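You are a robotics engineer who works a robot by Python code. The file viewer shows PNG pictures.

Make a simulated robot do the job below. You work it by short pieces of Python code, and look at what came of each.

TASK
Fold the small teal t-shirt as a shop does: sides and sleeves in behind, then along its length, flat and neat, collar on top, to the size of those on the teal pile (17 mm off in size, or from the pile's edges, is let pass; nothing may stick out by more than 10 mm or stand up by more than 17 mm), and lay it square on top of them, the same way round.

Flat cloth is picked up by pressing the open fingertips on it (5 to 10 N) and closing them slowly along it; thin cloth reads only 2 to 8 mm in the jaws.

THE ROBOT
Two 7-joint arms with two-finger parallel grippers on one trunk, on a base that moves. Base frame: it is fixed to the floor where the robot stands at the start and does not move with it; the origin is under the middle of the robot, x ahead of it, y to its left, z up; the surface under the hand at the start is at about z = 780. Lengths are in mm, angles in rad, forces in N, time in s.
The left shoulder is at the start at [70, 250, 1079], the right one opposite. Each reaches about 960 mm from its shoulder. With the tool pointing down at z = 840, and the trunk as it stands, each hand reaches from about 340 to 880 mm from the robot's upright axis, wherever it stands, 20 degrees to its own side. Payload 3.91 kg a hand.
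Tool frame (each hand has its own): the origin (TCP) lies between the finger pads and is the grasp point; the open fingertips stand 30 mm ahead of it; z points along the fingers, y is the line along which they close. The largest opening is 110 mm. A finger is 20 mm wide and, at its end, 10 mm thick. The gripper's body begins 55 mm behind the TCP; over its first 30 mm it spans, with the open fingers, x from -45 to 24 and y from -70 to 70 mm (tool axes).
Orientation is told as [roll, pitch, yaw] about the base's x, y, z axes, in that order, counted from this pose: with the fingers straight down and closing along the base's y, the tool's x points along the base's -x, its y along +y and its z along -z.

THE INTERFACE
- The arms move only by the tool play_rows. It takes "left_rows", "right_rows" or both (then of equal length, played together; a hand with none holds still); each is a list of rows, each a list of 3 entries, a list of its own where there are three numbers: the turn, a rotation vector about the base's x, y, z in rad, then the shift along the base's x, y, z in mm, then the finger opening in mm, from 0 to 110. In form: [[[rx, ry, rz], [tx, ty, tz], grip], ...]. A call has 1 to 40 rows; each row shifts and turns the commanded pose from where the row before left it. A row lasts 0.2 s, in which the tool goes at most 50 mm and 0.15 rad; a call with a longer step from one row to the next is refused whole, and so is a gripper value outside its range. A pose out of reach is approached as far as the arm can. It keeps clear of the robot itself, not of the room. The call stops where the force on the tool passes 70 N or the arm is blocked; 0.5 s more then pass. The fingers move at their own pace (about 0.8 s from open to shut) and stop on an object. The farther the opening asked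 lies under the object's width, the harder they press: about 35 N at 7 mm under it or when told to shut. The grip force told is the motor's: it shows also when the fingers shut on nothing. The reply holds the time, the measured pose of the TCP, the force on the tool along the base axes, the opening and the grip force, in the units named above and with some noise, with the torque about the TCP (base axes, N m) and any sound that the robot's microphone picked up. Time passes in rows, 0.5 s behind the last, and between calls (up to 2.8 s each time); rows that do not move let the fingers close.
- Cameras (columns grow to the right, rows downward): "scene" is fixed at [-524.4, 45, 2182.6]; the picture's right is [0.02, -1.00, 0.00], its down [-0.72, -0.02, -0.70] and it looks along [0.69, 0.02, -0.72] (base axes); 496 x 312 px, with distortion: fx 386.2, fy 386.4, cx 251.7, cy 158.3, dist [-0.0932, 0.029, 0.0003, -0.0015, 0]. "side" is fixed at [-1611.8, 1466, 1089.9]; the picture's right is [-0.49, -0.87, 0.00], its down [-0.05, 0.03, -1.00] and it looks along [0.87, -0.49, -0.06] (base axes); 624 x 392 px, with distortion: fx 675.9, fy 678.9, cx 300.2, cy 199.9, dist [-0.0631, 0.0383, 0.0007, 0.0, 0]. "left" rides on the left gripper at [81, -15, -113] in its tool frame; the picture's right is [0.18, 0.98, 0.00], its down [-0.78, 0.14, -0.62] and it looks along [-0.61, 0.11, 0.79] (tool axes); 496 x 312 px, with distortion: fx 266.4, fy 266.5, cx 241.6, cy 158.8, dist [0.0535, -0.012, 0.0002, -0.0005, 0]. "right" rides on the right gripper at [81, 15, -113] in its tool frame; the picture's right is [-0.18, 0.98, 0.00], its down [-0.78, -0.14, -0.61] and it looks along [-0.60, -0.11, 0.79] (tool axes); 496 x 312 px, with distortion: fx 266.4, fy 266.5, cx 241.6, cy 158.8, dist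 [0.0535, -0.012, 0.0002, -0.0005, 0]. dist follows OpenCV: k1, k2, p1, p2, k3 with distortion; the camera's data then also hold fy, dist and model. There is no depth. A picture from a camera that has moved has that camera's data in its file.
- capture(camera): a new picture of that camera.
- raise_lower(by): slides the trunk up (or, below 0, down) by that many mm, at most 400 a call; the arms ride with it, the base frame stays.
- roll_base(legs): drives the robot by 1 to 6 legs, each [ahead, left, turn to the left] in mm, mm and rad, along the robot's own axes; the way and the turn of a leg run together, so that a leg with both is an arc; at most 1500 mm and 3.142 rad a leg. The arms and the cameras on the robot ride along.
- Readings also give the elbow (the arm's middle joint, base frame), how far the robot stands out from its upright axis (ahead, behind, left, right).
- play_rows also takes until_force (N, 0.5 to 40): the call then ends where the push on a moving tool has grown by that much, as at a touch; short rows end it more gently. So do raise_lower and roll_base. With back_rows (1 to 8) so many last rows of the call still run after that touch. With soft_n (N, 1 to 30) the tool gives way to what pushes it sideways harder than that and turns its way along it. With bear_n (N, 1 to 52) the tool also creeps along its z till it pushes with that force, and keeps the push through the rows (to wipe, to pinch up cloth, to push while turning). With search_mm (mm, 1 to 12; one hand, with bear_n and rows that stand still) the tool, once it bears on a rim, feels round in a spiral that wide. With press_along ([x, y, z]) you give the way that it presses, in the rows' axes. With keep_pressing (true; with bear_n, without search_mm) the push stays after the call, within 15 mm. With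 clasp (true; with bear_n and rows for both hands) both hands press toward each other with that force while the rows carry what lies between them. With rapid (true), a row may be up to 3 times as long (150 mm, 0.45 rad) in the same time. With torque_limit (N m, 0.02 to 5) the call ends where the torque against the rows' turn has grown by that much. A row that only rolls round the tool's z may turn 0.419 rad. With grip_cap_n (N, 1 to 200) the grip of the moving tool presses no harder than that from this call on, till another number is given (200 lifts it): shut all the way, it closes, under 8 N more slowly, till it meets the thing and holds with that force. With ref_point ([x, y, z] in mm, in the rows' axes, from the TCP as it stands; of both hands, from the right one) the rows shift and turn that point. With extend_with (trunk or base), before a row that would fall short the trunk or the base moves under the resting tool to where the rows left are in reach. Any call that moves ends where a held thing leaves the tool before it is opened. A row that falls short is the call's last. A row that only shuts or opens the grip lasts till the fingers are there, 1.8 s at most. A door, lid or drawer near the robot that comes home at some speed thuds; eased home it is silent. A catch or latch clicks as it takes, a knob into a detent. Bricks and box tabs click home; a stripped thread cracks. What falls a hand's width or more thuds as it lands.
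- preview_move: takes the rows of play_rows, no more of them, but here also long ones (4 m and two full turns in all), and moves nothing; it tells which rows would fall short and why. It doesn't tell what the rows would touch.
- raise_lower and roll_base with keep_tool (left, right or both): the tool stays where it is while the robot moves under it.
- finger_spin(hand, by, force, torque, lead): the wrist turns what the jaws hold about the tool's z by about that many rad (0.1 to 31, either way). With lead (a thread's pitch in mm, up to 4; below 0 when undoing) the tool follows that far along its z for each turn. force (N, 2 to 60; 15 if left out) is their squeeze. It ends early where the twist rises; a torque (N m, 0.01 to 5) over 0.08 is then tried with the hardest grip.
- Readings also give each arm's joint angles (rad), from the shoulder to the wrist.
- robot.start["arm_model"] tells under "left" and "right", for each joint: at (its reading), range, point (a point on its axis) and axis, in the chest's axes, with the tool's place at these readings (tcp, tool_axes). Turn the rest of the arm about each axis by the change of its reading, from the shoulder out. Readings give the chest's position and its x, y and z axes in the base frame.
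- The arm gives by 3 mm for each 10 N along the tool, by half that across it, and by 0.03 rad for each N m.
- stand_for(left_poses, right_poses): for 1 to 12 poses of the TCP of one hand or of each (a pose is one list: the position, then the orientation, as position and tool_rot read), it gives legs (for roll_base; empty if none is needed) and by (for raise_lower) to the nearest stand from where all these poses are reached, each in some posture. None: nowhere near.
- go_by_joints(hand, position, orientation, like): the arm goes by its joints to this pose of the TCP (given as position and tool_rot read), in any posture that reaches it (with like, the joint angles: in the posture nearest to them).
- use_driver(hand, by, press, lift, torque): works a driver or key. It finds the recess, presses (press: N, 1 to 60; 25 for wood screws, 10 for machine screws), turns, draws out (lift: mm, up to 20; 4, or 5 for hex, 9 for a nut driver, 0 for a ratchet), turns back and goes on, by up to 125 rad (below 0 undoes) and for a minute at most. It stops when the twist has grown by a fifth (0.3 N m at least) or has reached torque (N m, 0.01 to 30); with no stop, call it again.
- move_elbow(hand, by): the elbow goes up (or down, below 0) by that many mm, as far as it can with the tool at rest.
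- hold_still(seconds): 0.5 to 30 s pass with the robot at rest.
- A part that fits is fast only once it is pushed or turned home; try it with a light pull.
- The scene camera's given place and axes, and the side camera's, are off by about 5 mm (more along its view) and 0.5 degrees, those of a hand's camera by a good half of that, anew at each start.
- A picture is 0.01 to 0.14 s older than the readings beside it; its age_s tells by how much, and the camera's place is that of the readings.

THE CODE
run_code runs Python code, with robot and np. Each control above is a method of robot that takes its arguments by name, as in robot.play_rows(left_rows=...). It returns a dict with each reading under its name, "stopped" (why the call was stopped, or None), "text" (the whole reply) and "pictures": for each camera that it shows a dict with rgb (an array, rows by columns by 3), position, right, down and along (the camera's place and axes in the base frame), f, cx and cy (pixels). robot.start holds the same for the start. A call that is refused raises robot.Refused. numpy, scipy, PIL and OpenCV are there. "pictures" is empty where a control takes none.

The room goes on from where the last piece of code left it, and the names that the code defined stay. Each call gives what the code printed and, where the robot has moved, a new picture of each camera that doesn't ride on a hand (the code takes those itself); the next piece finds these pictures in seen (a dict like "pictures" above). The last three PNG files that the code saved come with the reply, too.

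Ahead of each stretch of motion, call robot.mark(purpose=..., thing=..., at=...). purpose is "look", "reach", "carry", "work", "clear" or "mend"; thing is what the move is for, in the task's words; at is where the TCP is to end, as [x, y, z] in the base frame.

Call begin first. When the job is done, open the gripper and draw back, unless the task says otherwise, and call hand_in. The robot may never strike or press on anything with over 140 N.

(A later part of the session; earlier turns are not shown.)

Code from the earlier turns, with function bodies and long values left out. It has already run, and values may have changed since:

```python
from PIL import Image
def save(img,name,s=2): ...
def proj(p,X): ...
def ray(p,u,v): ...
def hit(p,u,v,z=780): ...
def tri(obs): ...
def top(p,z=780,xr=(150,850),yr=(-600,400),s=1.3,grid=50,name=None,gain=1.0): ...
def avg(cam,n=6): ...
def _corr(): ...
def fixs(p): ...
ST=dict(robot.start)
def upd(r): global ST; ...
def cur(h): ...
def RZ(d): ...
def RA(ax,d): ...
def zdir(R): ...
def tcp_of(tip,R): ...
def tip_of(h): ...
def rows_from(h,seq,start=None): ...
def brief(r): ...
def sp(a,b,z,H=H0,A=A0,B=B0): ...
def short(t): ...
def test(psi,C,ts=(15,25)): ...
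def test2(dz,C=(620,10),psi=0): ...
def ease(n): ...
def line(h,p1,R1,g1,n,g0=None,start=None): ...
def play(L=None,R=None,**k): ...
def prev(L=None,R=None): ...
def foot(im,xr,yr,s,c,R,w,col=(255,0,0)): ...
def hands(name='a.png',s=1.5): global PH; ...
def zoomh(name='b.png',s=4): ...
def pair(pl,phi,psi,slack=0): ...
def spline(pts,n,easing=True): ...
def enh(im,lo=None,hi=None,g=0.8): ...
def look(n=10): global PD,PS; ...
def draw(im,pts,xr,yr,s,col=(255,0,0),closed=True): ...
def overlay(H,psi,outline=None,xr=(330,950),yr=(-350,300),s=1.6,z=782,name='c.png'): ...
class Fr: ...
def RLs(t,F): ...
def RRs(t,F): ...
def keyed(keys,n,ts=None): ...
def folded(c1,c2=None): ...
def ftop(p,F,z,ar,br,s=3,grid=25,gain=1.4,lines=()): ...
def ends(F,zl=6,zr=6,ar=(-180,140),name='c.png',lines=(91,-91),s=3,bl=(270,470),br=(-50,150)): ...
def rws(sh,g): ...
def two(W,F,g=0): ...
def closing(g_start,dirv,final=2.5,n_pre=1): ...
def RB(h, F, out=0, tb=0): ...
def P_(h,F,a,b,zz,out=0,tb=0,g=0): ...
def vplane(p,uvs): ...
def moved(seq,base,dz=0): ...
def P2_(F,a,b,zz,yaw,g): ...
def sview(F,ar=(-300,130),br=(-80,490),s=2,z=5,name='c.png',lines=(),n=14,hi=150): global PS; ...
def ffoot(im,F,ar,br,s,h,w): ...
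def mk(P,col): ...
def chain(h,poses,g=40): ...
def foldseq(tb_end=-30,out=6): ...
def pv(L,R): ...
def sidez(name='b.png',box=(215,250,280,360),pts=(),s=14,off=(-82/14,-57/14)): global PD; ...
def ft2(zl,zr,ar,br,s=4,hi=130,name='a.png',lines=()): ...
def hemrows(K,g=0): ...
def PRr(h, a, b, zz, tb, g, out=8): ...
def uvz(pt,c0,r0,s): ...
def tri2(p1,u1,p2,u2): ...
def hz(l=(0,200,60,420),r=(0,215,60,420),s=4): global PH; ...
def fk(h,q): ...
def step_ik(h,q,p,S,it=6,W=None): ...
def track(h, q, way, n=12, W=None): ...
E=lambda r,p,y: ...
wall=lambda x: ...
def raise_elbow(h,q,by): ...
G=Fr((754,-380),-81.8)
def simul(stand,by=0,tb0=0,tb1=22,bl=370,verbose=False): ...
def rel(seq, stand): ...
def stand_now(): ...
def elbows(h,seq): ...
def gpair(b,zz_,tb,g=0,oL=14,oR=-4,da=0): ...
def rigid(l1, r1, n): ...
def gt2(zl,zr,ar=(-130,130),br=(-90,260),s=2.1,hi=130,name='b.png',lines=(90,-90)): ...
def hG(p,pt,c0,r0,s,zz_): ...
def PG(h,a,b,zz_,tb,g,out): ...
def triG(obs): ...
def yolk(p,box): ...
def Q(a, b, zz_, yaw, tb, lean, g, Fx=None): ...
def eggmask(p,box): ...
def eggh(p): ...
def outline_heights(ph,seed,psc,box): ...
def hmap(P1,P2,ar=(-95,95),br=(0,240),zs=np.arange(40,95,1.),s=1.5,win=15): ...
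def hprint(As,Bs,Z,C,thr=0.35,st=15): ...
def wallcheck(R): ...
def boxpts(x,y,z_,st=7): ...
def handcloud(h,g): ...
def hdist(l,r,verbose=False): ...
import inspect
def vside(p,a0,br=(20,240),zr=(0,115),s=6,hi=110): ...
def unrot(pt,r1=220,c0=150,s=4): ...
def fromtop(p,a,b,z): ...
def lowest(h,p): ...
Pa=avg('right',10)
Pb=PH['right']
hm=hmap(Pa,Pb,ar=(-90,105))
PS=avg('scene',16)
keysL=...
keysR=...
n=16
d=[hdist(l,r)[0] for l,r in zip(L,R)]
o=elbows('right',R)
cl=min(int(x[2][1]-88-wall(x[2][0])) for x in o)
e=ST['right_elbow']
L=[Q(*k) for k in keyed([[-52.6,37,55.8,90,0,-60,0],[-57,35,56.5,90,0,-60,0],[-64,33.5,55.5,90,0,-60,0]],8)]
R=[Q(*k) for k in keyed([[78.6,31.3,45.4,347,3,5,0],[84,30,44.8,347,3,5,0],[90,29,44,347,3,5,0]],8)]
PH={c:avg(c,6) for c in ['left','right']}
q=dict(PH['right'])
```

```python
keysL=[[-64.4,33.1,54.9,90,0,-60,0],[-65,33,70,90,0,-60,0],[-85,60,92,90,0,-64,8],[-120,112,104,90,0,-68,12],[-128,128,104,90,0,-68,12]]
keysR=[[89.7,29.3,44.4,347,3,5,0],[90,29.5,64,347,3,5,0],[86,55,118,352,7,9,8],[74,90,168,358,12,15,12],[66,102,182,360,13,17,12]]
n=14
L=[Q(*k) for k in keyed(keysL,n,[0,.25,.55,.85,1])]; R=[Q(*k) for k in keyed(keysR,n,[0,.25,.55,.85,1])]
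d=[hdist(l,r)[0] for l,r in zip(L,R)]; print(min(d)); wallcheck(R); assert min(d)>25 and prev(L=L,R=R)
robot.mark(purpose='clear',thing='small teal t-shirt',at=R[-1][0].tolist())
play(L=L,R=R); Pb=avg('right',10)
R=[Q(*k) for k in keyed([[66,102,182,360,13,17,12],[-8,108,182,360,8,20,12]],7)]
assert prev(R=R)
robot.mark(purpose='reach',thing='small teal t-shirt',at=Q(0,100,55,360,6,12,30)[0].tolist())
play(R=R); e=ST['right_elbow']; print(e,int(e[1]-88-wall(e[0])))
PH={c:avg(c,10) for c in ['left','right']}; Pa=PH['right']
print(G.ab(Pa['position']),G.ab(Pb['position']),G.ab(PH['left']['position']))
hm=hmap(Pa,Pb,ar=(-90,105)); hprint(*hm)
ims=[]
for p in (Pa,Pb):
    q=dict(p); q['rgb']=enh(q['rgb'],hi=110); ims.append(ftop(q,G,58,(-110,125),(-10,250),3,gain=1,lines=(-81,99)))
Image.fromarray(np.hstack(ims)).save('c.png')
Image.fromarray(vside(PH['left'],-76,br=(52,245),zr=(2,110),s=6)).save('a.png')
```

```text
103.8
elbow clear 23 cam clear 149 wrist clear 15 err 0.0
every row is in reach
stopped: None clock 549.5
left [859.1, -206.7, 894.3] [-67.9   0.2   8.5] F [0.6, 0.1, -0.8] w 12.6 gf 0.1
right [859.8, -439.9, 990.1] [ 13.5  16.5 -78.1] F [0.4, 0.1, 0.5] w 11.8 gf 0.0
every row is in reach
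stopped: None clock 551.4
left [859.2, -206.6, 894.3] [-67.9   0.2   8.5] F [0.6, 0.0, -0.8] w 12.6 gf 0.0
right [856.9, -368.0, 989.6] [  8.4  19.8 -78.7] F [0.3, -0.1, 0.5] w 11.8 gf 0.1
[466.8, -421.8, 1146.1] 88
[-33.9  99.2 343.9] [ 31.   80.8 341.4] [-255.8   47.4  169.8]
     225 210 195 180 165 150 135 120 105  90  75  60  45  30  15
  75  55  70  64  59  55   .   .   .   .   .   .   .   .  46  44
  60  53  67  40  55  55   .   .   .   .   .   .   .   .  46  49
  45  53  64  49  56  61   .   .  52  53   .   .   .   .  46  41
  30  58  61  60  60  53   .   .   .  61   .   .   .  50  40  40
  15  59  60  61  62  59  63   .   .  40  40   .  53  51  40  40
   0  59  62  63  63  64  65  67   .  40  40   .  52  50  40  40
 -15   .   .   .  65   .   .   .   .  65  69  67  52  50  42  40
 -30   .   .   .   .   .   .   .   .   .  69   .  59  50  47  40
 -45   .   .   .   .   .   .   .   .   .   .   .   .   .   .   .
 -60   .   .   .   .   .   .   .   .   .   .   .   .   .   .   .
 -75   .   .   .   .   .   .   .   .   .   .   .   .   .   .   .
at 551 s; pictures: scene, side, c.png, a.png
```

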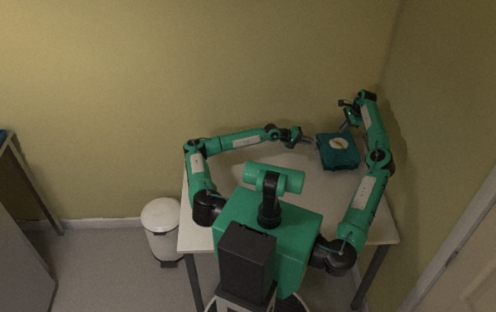

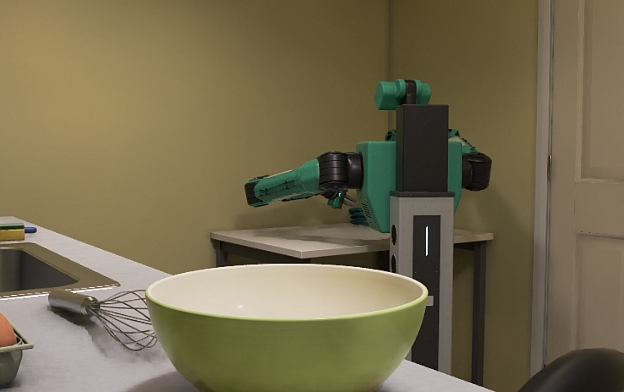

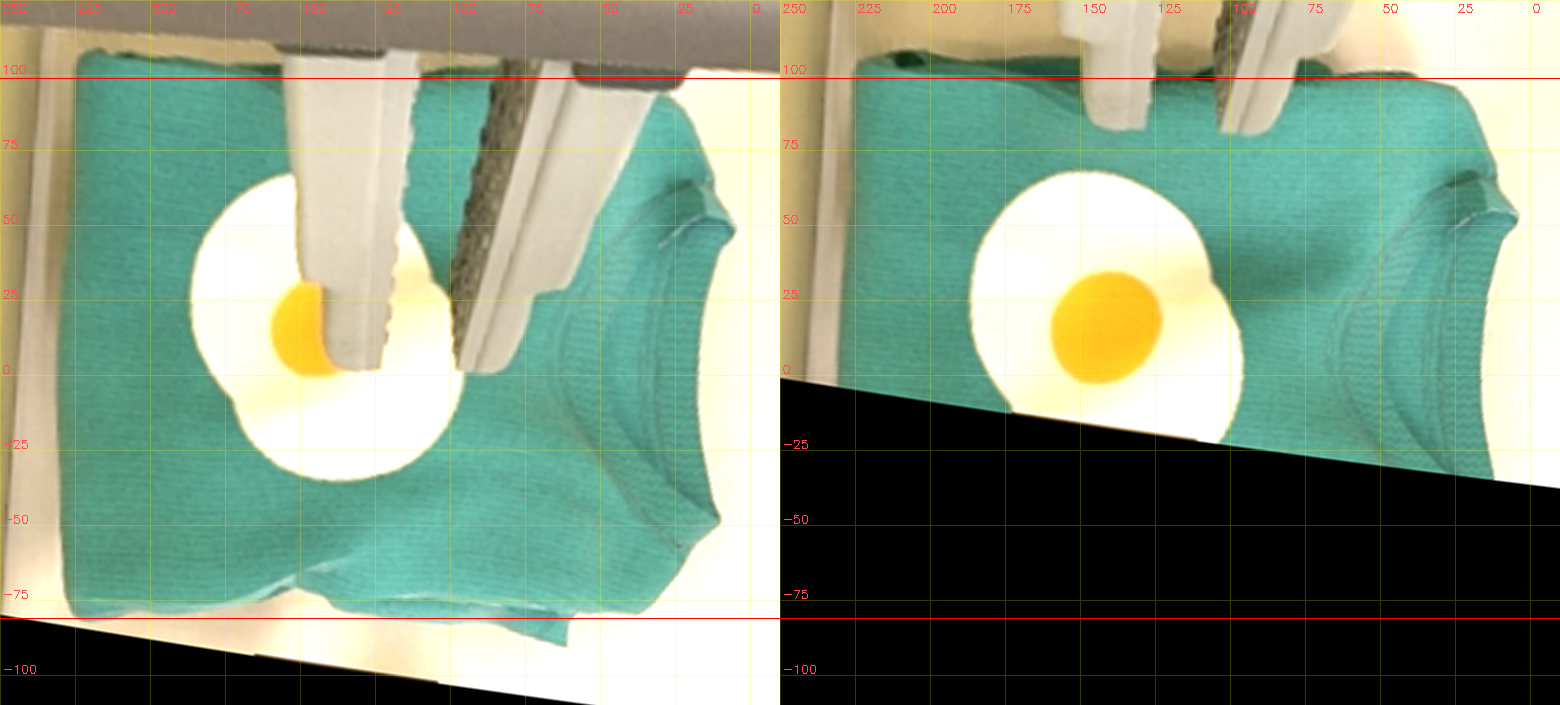

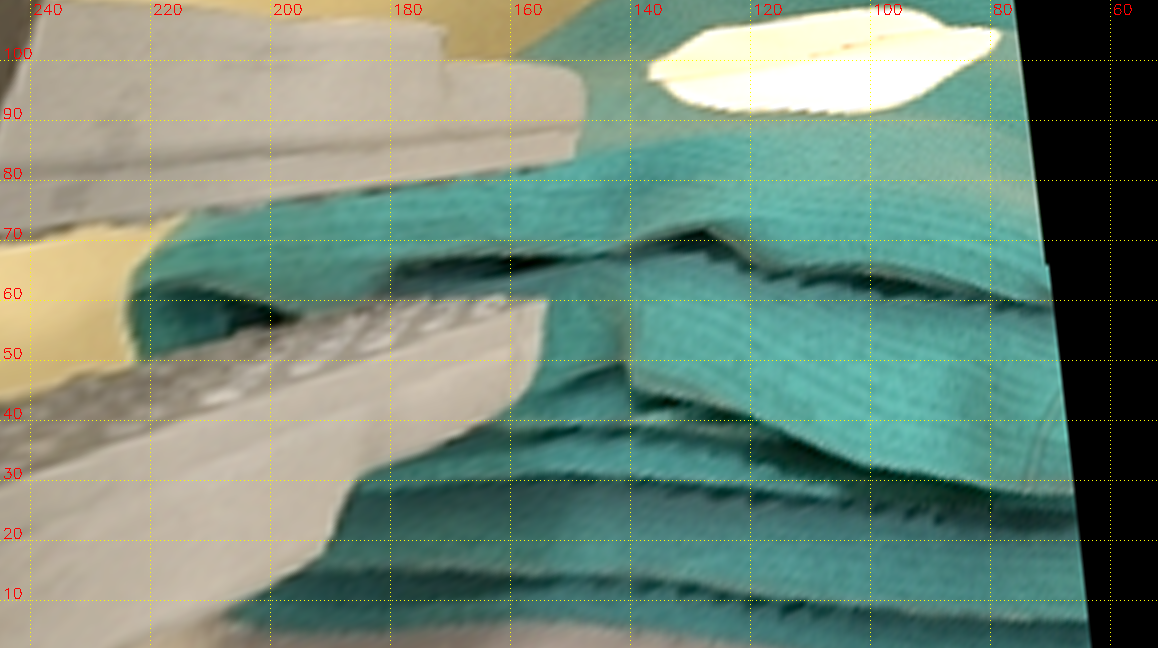

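```python
keysR=[[-8,108,182,360,8,20,12],[-32,132,135,360,10,14,30],[-47,148,92,360,10,9,40],[-49,149,74,360,8,8,40],[-51,149,57,360,6,8,40]]
keysL=[[-128,128,104,90,0,-68,12],[-126,95,80,90,0,-65,18],[-118,70,52,90,0,-61,24],[-108,67,39,90,0,-59,24]]
n=13
R=[Q(*k) for k in keyed(keysR,n,[0,.3,.6,.8,1])]; L=[Q(*k) for k in keyed(keysL,n)]
d=[hdist(l,r)[0] for l,r in zip(L,R)]; print(d,min(lowest('left',l) for l in L)); wallcheck(R); assert min(d)>22 and prev(L=L,R=R)
robot.mark(purpose='work',thing='small teal t-shirt',at=R[-1][0].tolist())
play(L=L,R=R)
r=upd(robot.play_rows(right_rows=[rws([0,0,0],40)]*6,bear_n=7,press_along=[0,0,-1])); brief(r); print(G.ab(tip_of('right')))
PH={c:avg(c,8) for c in ['left','right']}
save(np.rot90(enh(PH['left']['rgb'][0:220,150:400],hi=110),-1),'a.png',4)
q=dict(PH['right']); q['rgb']=enh(q['rgb'],hi=110); Image.fromarray(ftop(q,G,45,(-125,-10),(20,250),5,gain=1,lines=(-81,))).save('c.png'); print(G.ab(q['position']))
```

```text
[111.7, 102.7, 92.4, 82.4, 72.5, 63.3, 58.3, 56.3, 54.3, 52.2, 50.3, 48.7, 47.4] 14.999315580340863
elbow clear 96 cam clear 227 wrist clear 89 err 0.0
every row is in reach
stopped: None clock 554.4
left [801.2, -238.3, 835.1] [-59.   -0.3   8.1] F [0.3, -0.1, -0.6] w 22.6 gf 0.1
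right [892.3, -312.5, 867.2] [  6.4   8.  -81. ] F [0.2, -0.3, 1.4] w 40.0 gf 0.2
stopped: None clock 556.2
left [801.1, -238.0, 835.2] [-59.   -0.3   8.1] F [0.6, 0.0, -0.6] w 22.6 gf 0.0
right [892.1, -312.6, 862.6] [  6.3   7.9 -81. ] F [0.6, -0.5, 5.0] w 40.0 gf 0.0
[-51.2 149.5  53.1]
[-110.6  147.2  206.2]
at 556 s; pictures: scene, side, a.png, c.png
```

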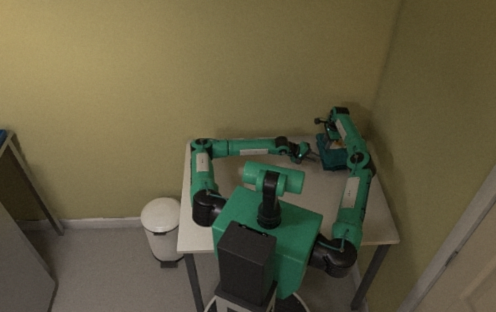

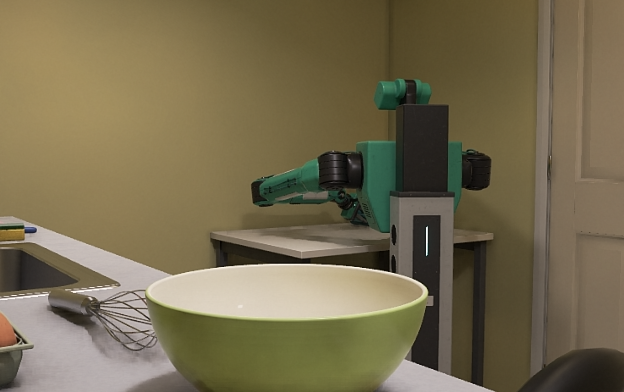

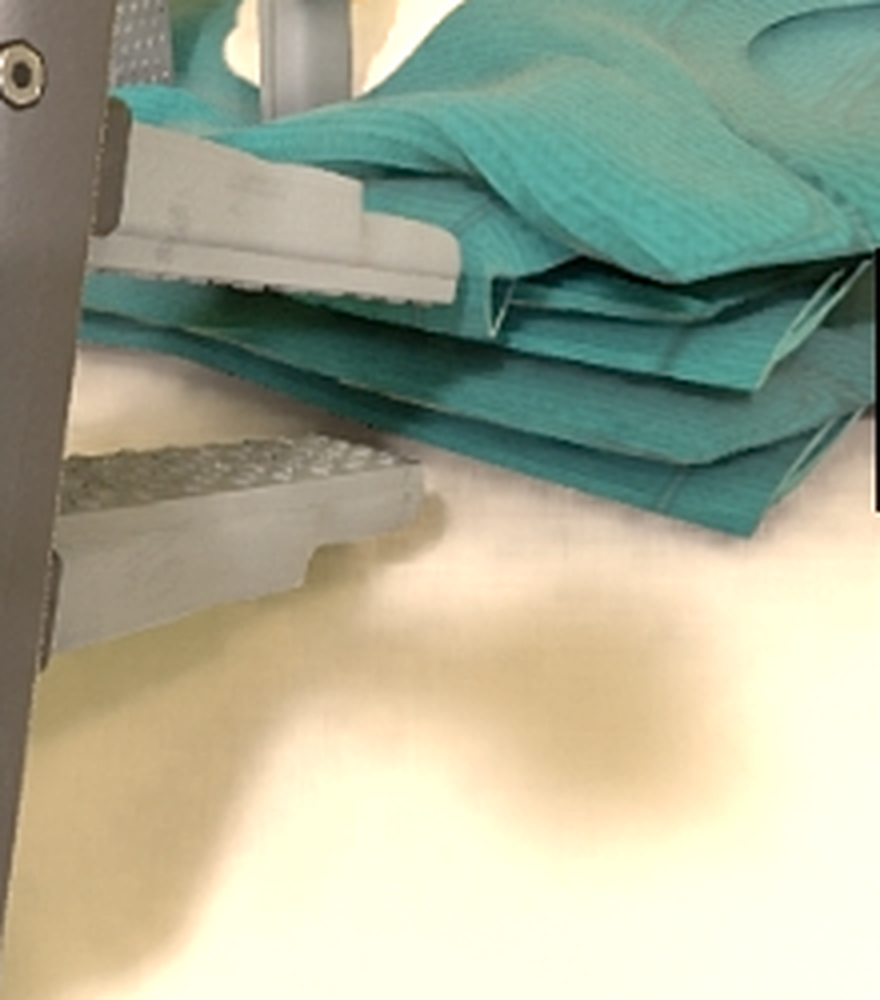

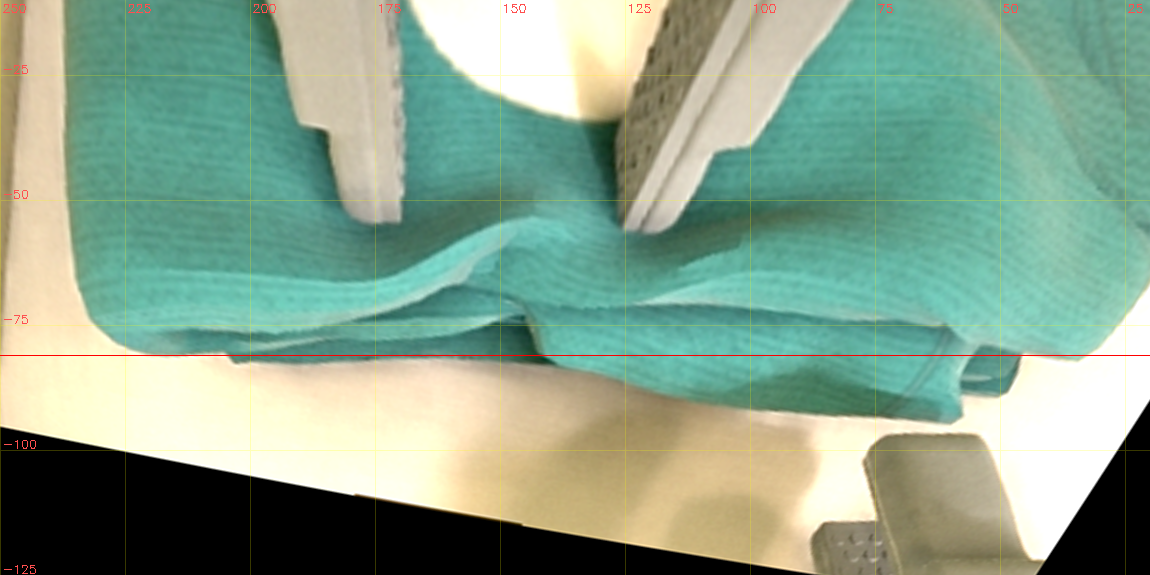

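```python
keysR=[[-51.2,149.5,53.1,360,6,8,40],[-51,149,72,360,6,8,40],[-44,125,96,360,6,12,34],[-36,92,98,360,4,16,30]]
keysL=[[-108,67,39,90,0,-59,24],[-98,75,37.5,90,0,-59,24],[-85,78,37,90,0,-59,24]]
n=9
R=[Q(*k) for k in keyed(keysR,n)]; L=[Q(*k) for k in keyed(keysL,n)]
d=[hdist(l,r)[0] for l,r in zip(L,R)]; print(d,min(lowest('left',l) for l in L)); wallcheck(R); assert min(d)>20
for lk in ([-78,78,46,90,0,-59,0],[-61,77,50,90,0,-66,0]):
    for rk in ([-36,92,98,360,4,16,30],[-36,90,52,360,3,16,30],[-38,90,52,360,3,22,30]):
        print(lk[0],rk[2],rk[5],hdist(Q(*lk),Q(*rk)))
robot.mark(purpose='reach',thing='small teal t-shirt',at=L[-1][0].tolist())
play(L=L,R=R)
PH={c:avg(c,8) for c in ['left','right']}
save(np.rot90(enh(PH['left']['rgb'][0:220,150:400],hi=110),-1),'a.png',4)
```

```text
[45.7, 42.9, 39.9, 38.3, 40.3, 42.2, 43.6, 44.4, 45.2] 12.999315580340863
elbow clear 77 cam clear 259 wrist clear 124 err 0.0
-78 98 16 (45.9, 'fingers', 'fingers')
-78 52 16 (23.8, 'fingers', 'fingers')
-78 52 22 (22.0, 'fingers', 'fingers')
-61 98 16 (34.9, 'fingers', 'fingers')
-61 52 16 (10.6, 'fingers', 'fingers')
-61 52 22 (9.4, 'fingers', 'fingers')
stopped: None clock 558.5
left [815.7, -259.2, 831.9] [-59.   -0.2   8.1] F [0.4, 0.2, -1.2] w 22.6 gf 0.0
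right [838.9, -339.5, 904.4] [  4.   16.1 -80.7] F [0.5, 0.2, 0.6] w 31.1 gf 0.1
at 559 s; pictures: scene, side, a.png
```

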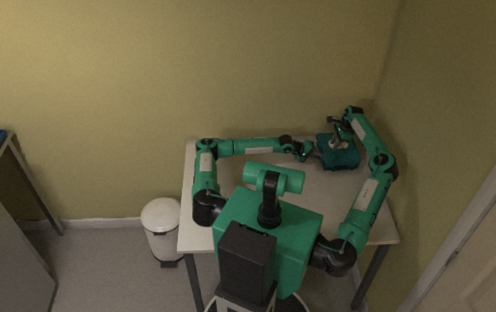

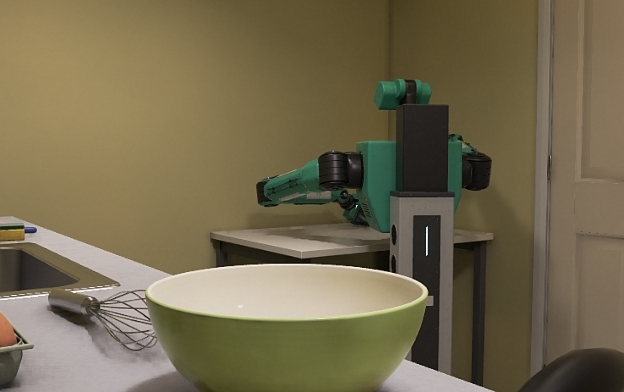

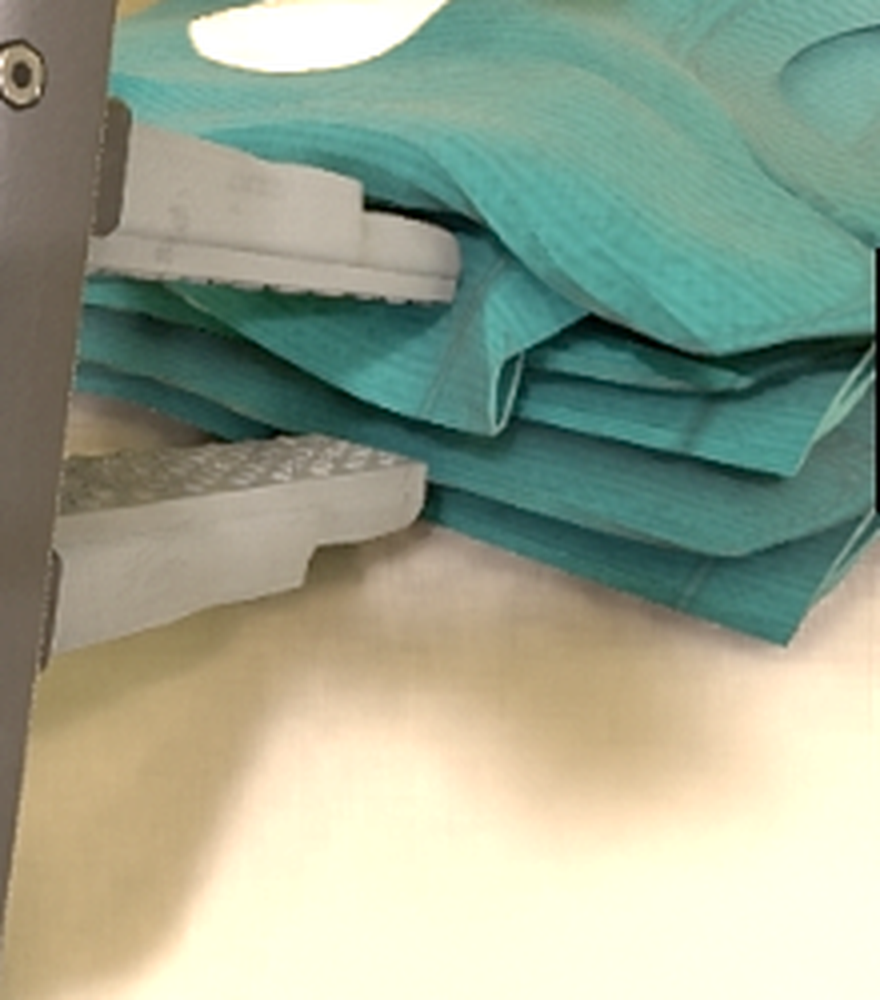

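```python
gs=[19,15,11,7,3,0]
L=[Q(-85+6*(i+1)/6,78,37+8.5*(i+1)/6,90,0,-59,g) for i,g in enumerate(gs)]+[Q(-79,78,45.5,90,0,-59,0)]*2
play(L=L)
assert ST['left_width']>0.8
L=[Q(*k) for k in keyed([[-79,78,45.5,90,0,-59,0],[-73,77,50,90,0,-64,0],[-62,77,51,90,0,-67,0]],8)]
robot.mark(purpose='work',thing='small teal t-shirt',at=L[-1][0].tolist())
play(L=L)
PH={c:avg(c,8) for c in ['left','right']}
save(np.rot90(enh(PH['left']['rgb'][0:220,150:400],hi=110),-1),'a.png',4)
q=dict(PH['right']); q['rgb']=enh(q['rgb'],hi=110); Image.fromarray(ftop(q,G,55,(-125,30),(0,240),5,gain=1,lines=(-81,))).save('c.png'); print(G.ab(q['position']))
```

```text
stopped: None clock 560.7
left [816.2, -265.7, 841.6] [-58.9   0.    8.4] F [-0.4, 0.7, -0.9] w 1.9 gf 35.0
right [838.4, -339.9, 904.4] [  4.   16.1 -80.7] F [0.4, -0.1, 0.7] w 31.1 gf 0.0
stopped: None clock 563.6
left [816.8, -281.2, 842.4] [-67.1   0.1   8.3] F [0.4, 1.0, -0.3] w 1.9 gf 35.2
right [838.4, -339.8, 904.4] [  4.   16.1 -80.7] F [0.3, 0.0, 0.6] w 31.1 gf 0.1
[-73.3  94.7 255.9]
at 565 s; pictures: scene, side, a.png, c.png
```

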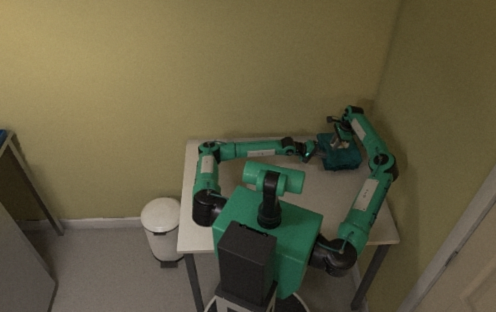

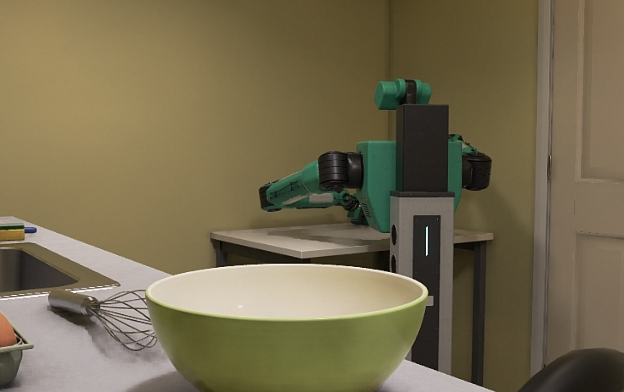

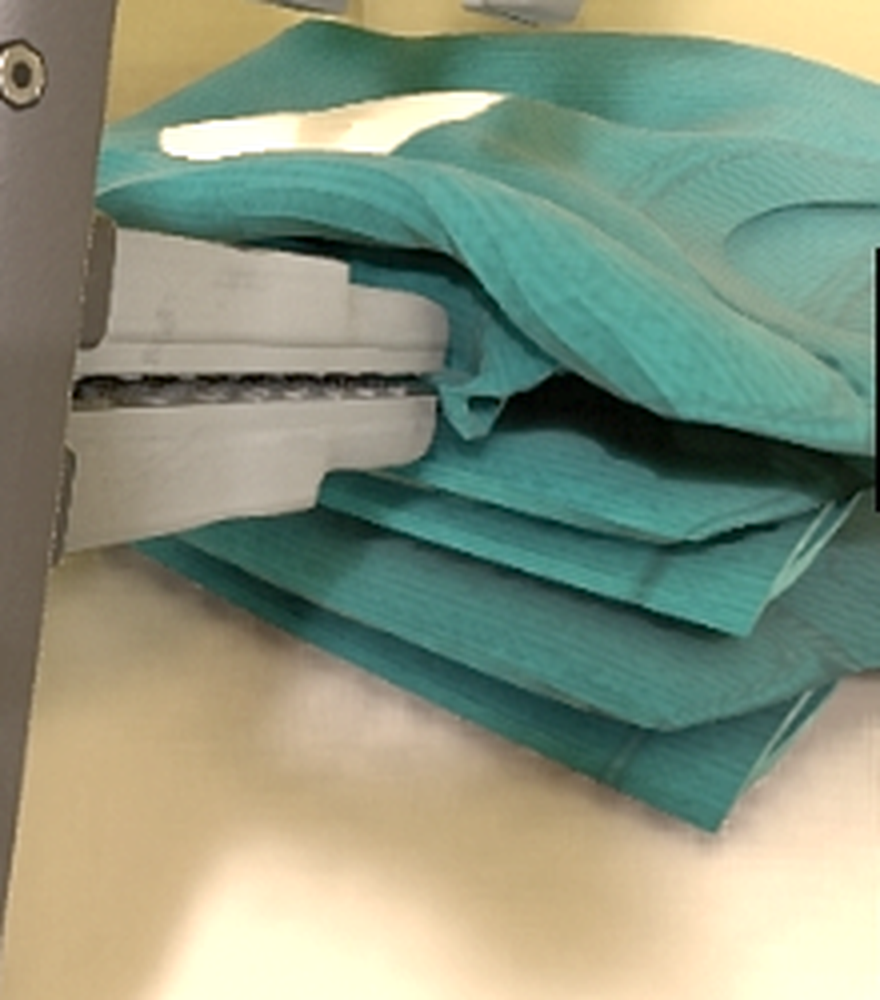

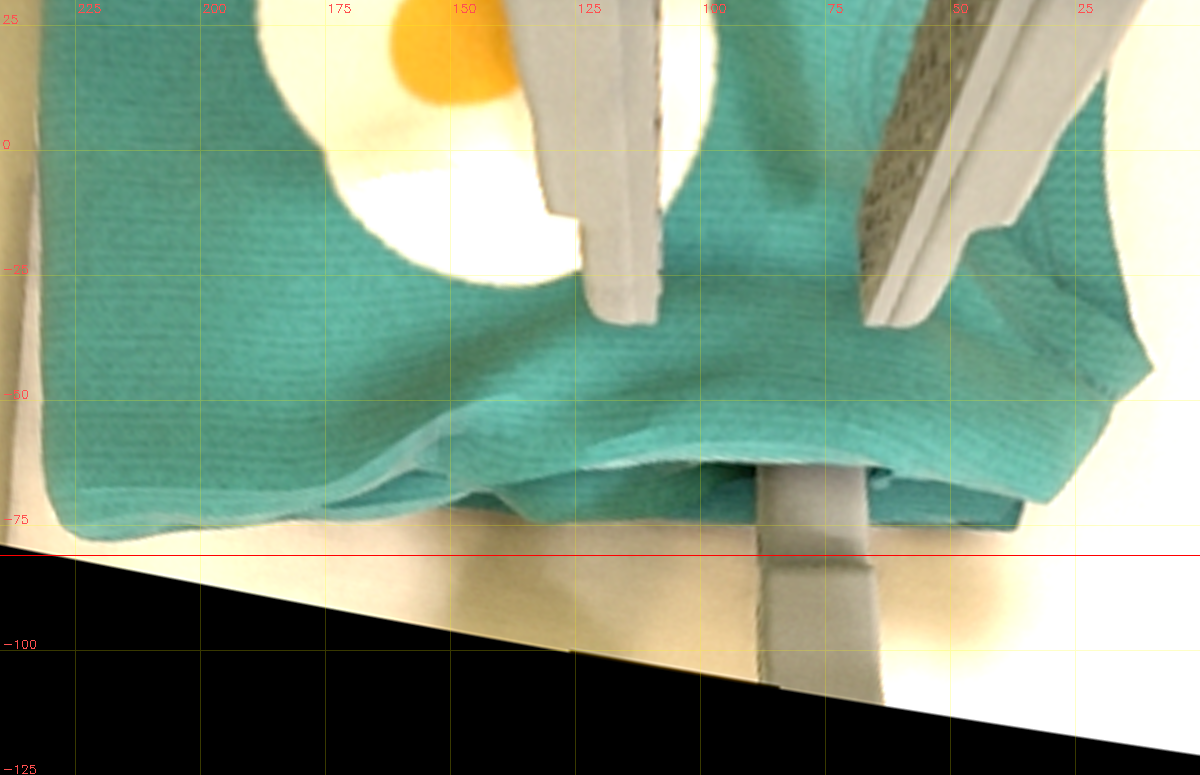

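```python
keysR=[[-36,92,98,360,4,16,30],[-22,85,86,360,3,15,30],[-20,84,70,360,3,14,30],[-24,84,62,360,3,14,30],[-31,84,57,360,3,14,30]]
n=11
R=[Q(*k) for k in keyed(keysR,n)]
L=[Q(-62,77,min(51+.7*(i+1),53),90,0,-67,0) for i in range(n)]
d=[hdist(l,r)[0] for l,r in zip(L,R)]; print(d); wallcheck(R); assert min(d)>12
robot.mark(purpose='work',thing='small teal t-shirt',at=R[-1][0].tolist())
play(L=L,R=R)
r=upd(robot.play_rows(right_rows=[rws([0,0,0],30)]*6,bear_n=8,press_along=[0,0,-1],keep_pressing=True)); brief(r); print(G.ab(tip_of('right')))
PH={c:avg(c,8) for c in ['left','right']}
save(np.rot90(enh(PH['left']['rgb'][0:220,150:400],hi=110),-1),'a.png',4)
q=dict(PH['right']); q['rgb']=enh(q['rgb'],hi=110); Image.fromarray(ftop(q,G,55,(-125,30),(0,240),5,gain=1,lines=(-81,))).save('c.png'); print(G.ab(q['position']))
```

```text
[33.6, 32.5, 31.3, 28.7, 26.2, 25.0, 23.0, 21.2, 19.5, 17.8, 16.1]
elbow clear 69 cam clear 248 wrist clear 113 err 0.0
stopped: None clock 567.5
left [817.5, -280.3, 844.4] [-67.1   0.1   8.3] F [0.8, 0.3, -1.1] w 1.9 gf 34.8
right [832.6, -345.3, 866.2] [  3.2  13.6 -80.9] F [0.3, -0.5, 1.0] w 28.1 gf 0.6
stopped: None clock 569.7
left [817.3, -280.1, 844.5] [-67.1   0.1   8.3] F [0.7, 0.3, -1.2] w 1.9 gf 35.4
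right [832.1, -345.2, 859.1] [  3.2  13.7 -80.8] F [0.5, 0.1, 6.4] w 30.0 gf 0.0
[-30.4  83.8  50. ]
[-74.1  89.3 208.5]
at 570 s; pictures: scene, side, a.png, c.png
```

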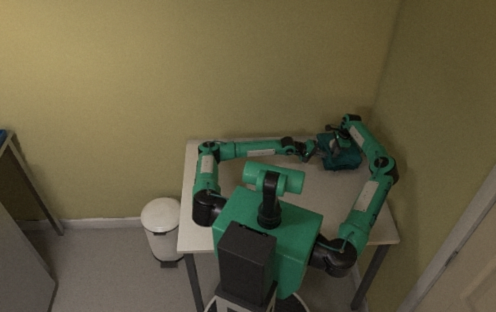

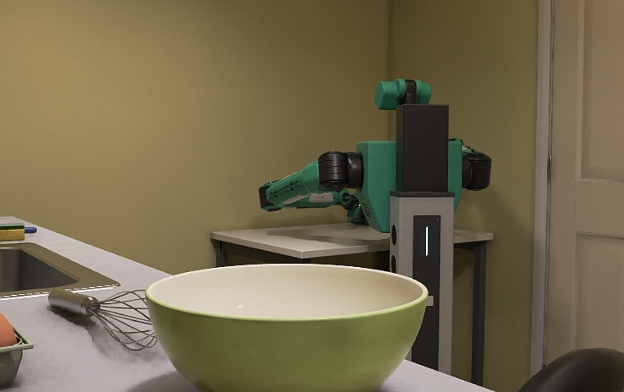

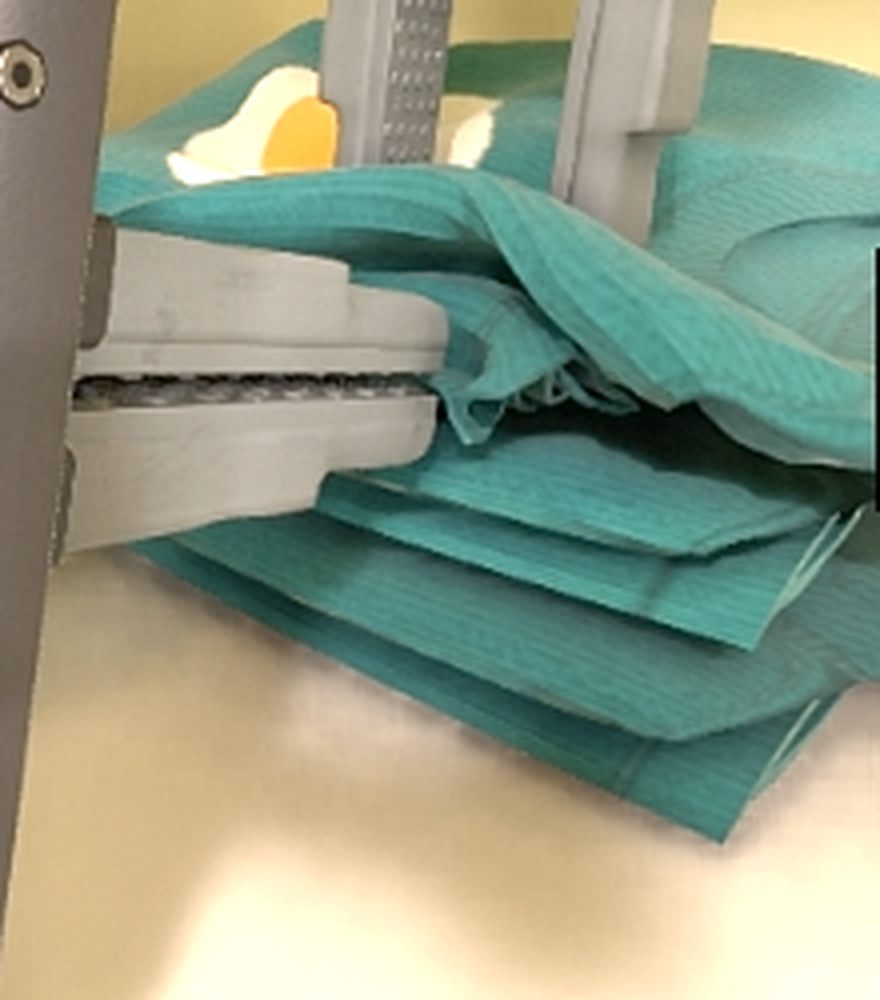

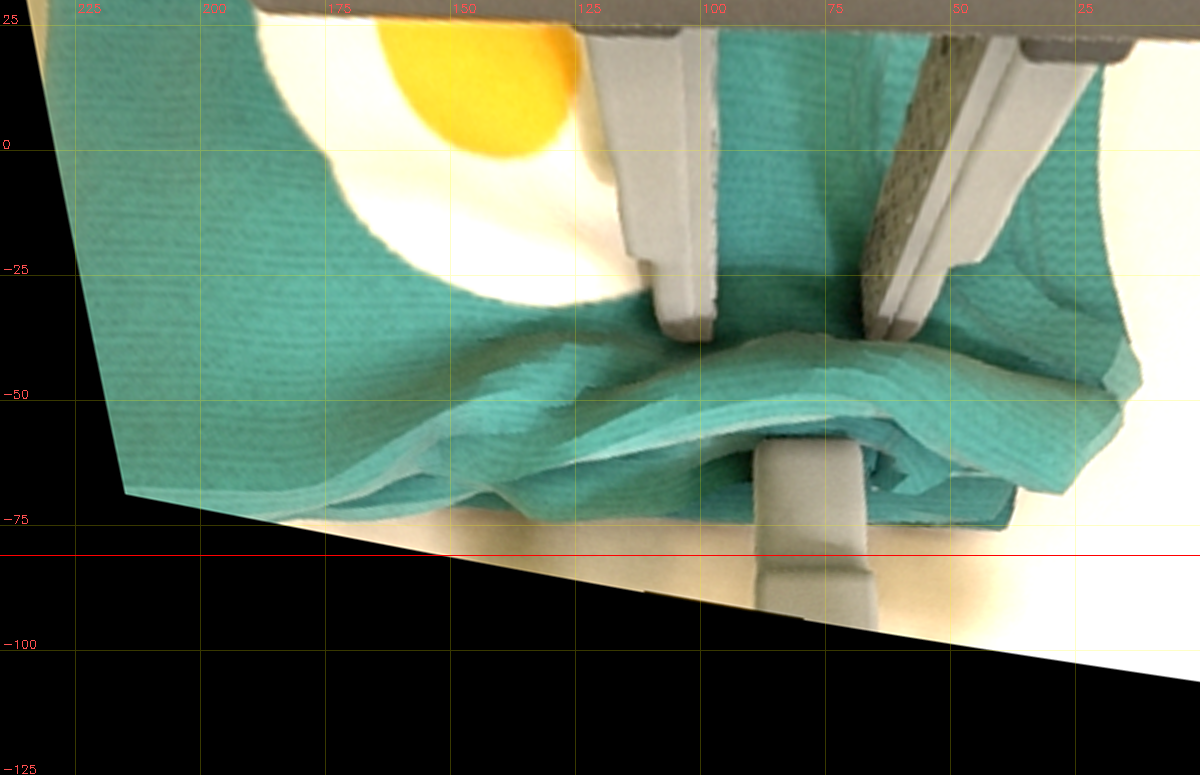

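```python
lp=(*cur('left'),2)
for a_ in (-42,-45):
    for g in (44,50):
        for le in (14,22):
            print(a_,g,le,[hdist(lp,Q(a_,80,z_,360,3,le,g)) for z_ in (70,52)])
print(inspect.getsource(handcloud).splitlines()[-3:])
```

```text
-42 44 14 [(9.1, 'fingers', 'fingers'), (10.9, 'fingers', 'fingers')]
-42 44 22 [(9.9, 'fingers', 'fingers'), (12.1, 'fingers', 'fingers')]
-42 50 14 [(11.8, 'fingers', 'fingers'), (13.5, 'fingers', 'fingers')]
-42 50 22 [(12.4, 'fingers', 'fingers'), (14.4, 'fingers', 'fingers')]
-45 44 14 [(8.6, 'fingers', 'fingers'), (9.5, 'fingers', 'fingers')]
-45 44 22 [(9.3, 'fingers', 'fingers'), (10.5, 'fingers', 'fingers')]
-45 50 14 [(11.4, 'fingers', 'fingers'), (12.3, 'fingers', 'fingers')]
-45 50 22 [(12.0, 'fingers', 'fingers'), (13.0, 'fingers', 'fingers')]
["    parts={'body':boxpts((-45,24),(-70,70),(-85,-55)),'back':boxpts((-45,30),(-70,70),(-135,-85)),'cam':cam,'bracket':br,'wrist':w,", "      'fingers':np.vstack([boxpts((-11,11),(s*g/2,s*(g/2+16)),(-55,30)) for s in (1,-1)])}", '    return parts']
at 570 s; pictures: none, as the robot has not moved
```

```python
keysR=[[-30.4,83.8,50,360,3,14,30],[-29,83,70,360,3,14,34],[-33,81,90,360,3,16,44],[-44,80,88,360,3,18,45],[-45,80,72,360,3,18,45],[-44,80,57,360,3,18,45]]
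R=[Q(*k) for k in keyed(keysR,13)]
d=[hdist(lp,r)[0] for r in R]; print(d); assert min(d)>8
robot.mark(purpose='work',thing='small teal t-shirt',at=R[-1][0].tolist())
play(R=R)
r=upd(robot.play_rows(right_rows=[rws([0,0,0],45)]*6,bear_n=8,press_along=[0,0,-1],keep_pressing=True)); brief(r); print(G.ab(tip_of('right')))
PH={c:avg(c,8) for c in ['left','right']}
save(np.rot90(enh(PH['left']['rgb'][0:220,150:400],hi=110),-1),'a.png',4)
q=dict(PH['right']); q['rgb']=enh(q['rgb'],hi=110); Image.fromarray(ftop(q,G,55,(-125,30),(0,240),5,gain=1,lines=(-81,))).save('c.png'); print(G.ab(q['position']))
```

```text
[17.9, 17.0, 15.9, 18.9, 25.9, 26.3, 23.4, 20.3, 13.9, 9.5, 8.8, 9.5, 9.8]
stopped: None clock 572.6
left [817.5, -280.1, 844.3] [-67.1   0.1   8.3] F [0.7, 0.4, -1.5] w 1.9 gf 35.0
right [827.3, -333.8, 862.8] [  2.8  18.1 -80.9] F [0.2, 0.0, 1.7] w 42.9 gf 0.1
stopped: None clock 574.3
left [817.3, -280.0, 844.4] [-67.1   0.1   8.3] F [0.2, 0.8, -1.7] w 1.9 gf 35.0
right [827.0, -334.1, 858.7] [  2.9  18.1 -80.8] F [0.8, 0.4, 6.9] w 42.9 gf 0.0
[-44.4  80.2  50.2]
[-76.   86.8 211.7]
at 574 s; pictures: scene, side, a.png, c.png
```

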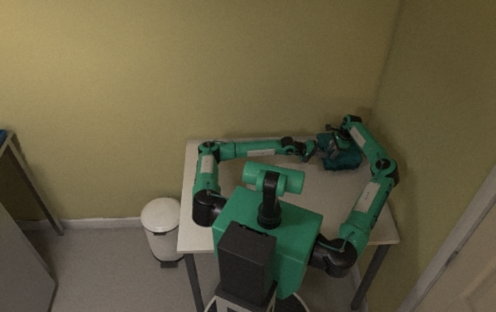

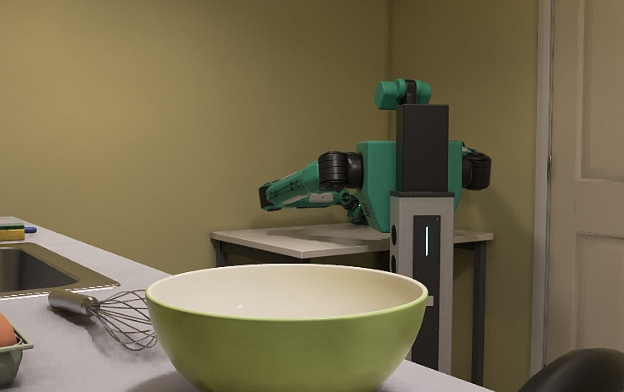

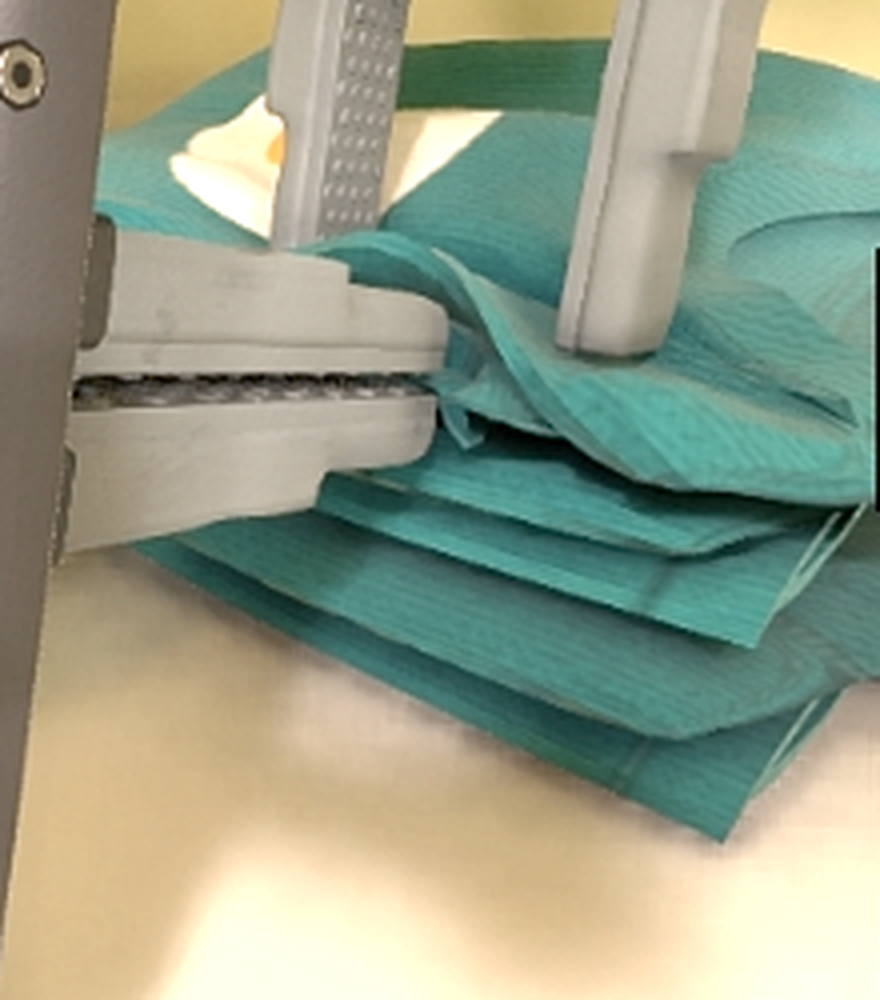

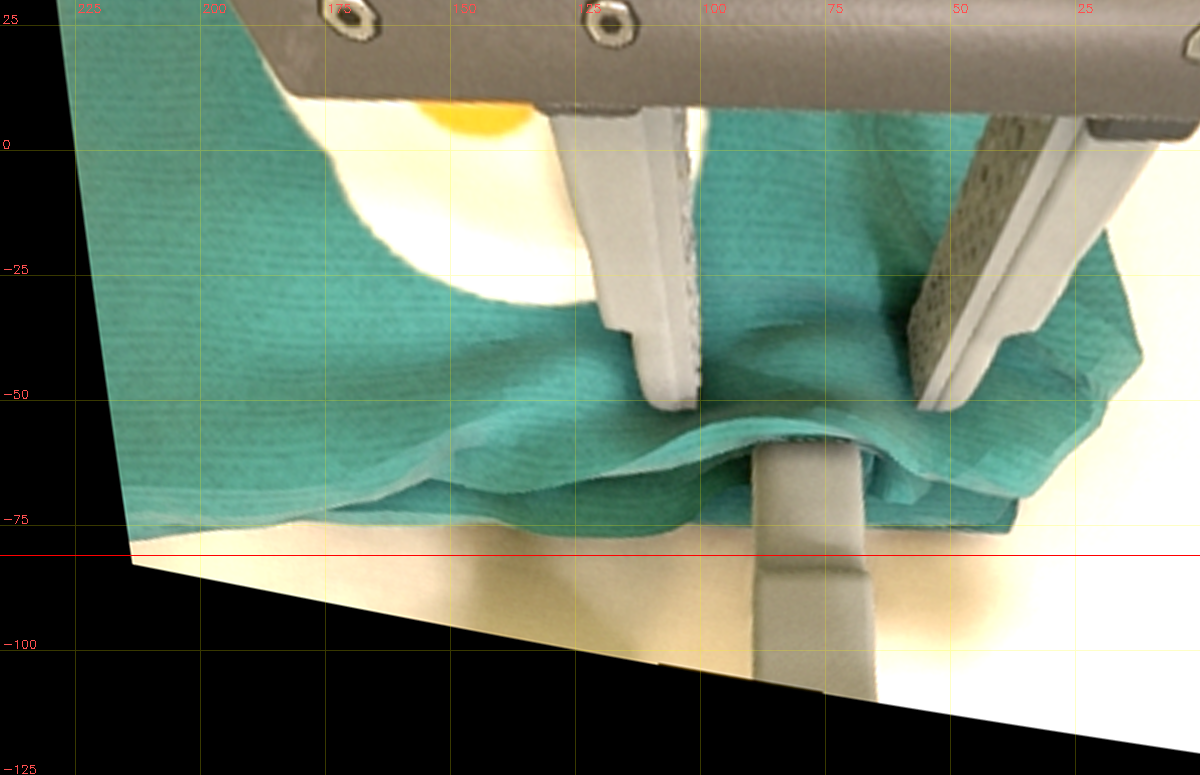

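```python
L=[Q(-62+.39*(g-2)*.4,77,53+.92*(g-2)*.4,90,0,-67,g) for g in (7,13,13)]
L+=[Q(*k) for k in keyed([[-60.3,77,57,90,0,-67,13],[-82,77,57,90,0,-67,13],[-108,84,66,90,0,-67,13],[-128,112,94,90,0,-68,12]],11)]
rp=(*cur('right'),43); d=[hdist(l,rp)[0] for l in L]; print(d); assert min(d)>7
robot.mark(purpose='clear',thing='small teal t-shirt',at=L[-1][0].tolist())
play(L=L)
P0=avg('right',6)
keysR=[[-44.4,80.2,50.2,360,3,18,43],[-45,80,72,360,3,18,43],[-36,90,125,360,5,19,28],[-8,108,182,360,8,20,12]]
R=[Q(*k) for k in keyed(keysR,11,[0,.3,.65,1])]
lp=(*cur('left'),12); d=[hdist(lp,r)[0] for r in R]; print(min(d)); assert min(d)>20 and prev(R=R)
play(R=R)
PH={c:avg(c,10) for c in ['left','right']}; Pa=PH['right']
ims=[]
for p in (P0,Pa):
    q=dict(p); q['rgb']=enh(q['rgb'],hi=110); ims.append(ftop(q,G,58,(-110,125),(-10,250),3,gain=1,lines=(-75,99)))
Image.fromarray(np.hstack(ims)).save('c.png')
Image.fromarray(vside(PH['left'],-72,br=(32,245),zr=(2,110),s=6)).save('a.png'); print(G.ab(PH['left']['position']),G.ab(Pa['position']))
sidez('b.png',box=(195,240,335,385),s=18)
```

```text
[10.1, 10.1, 10.1, 11.9, 15.0, 20.0, 26.5, 35.0, 44.1, 52.9, 61.1, 68.9, 75.3, 80.0]
stopped: None clock 577.5
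left [842.4, -209.9, 886.0] [-67.6   0.2   7.8] F [0.5, 0.0, -1.0] w 12.9 gf 0.0
right [827.4, -333.9, 858.2] [  2.9  18.1 -80.9] F [-0.8, 0.5, 7.8] w 42.5 gf 0.0
68.7
every row is in reach
stopped: None clock 580.3
left [842.8, -209.8, 886.1] [-67.6   0.2   7.8] F [0.3, 0.0, -1.3] w 12.9 gf 0.0
right [857.8, -367.7, 987.5] [  8.7  19.8 -78.9] F [-0.1, 0.0, 0.4] w 11.1 gf 0.1
[-255.5   31.8  162.2] [-33.9  99.9 341.9]
at 580 s; pictures: scene, side, c.png, a.png, b.png
```

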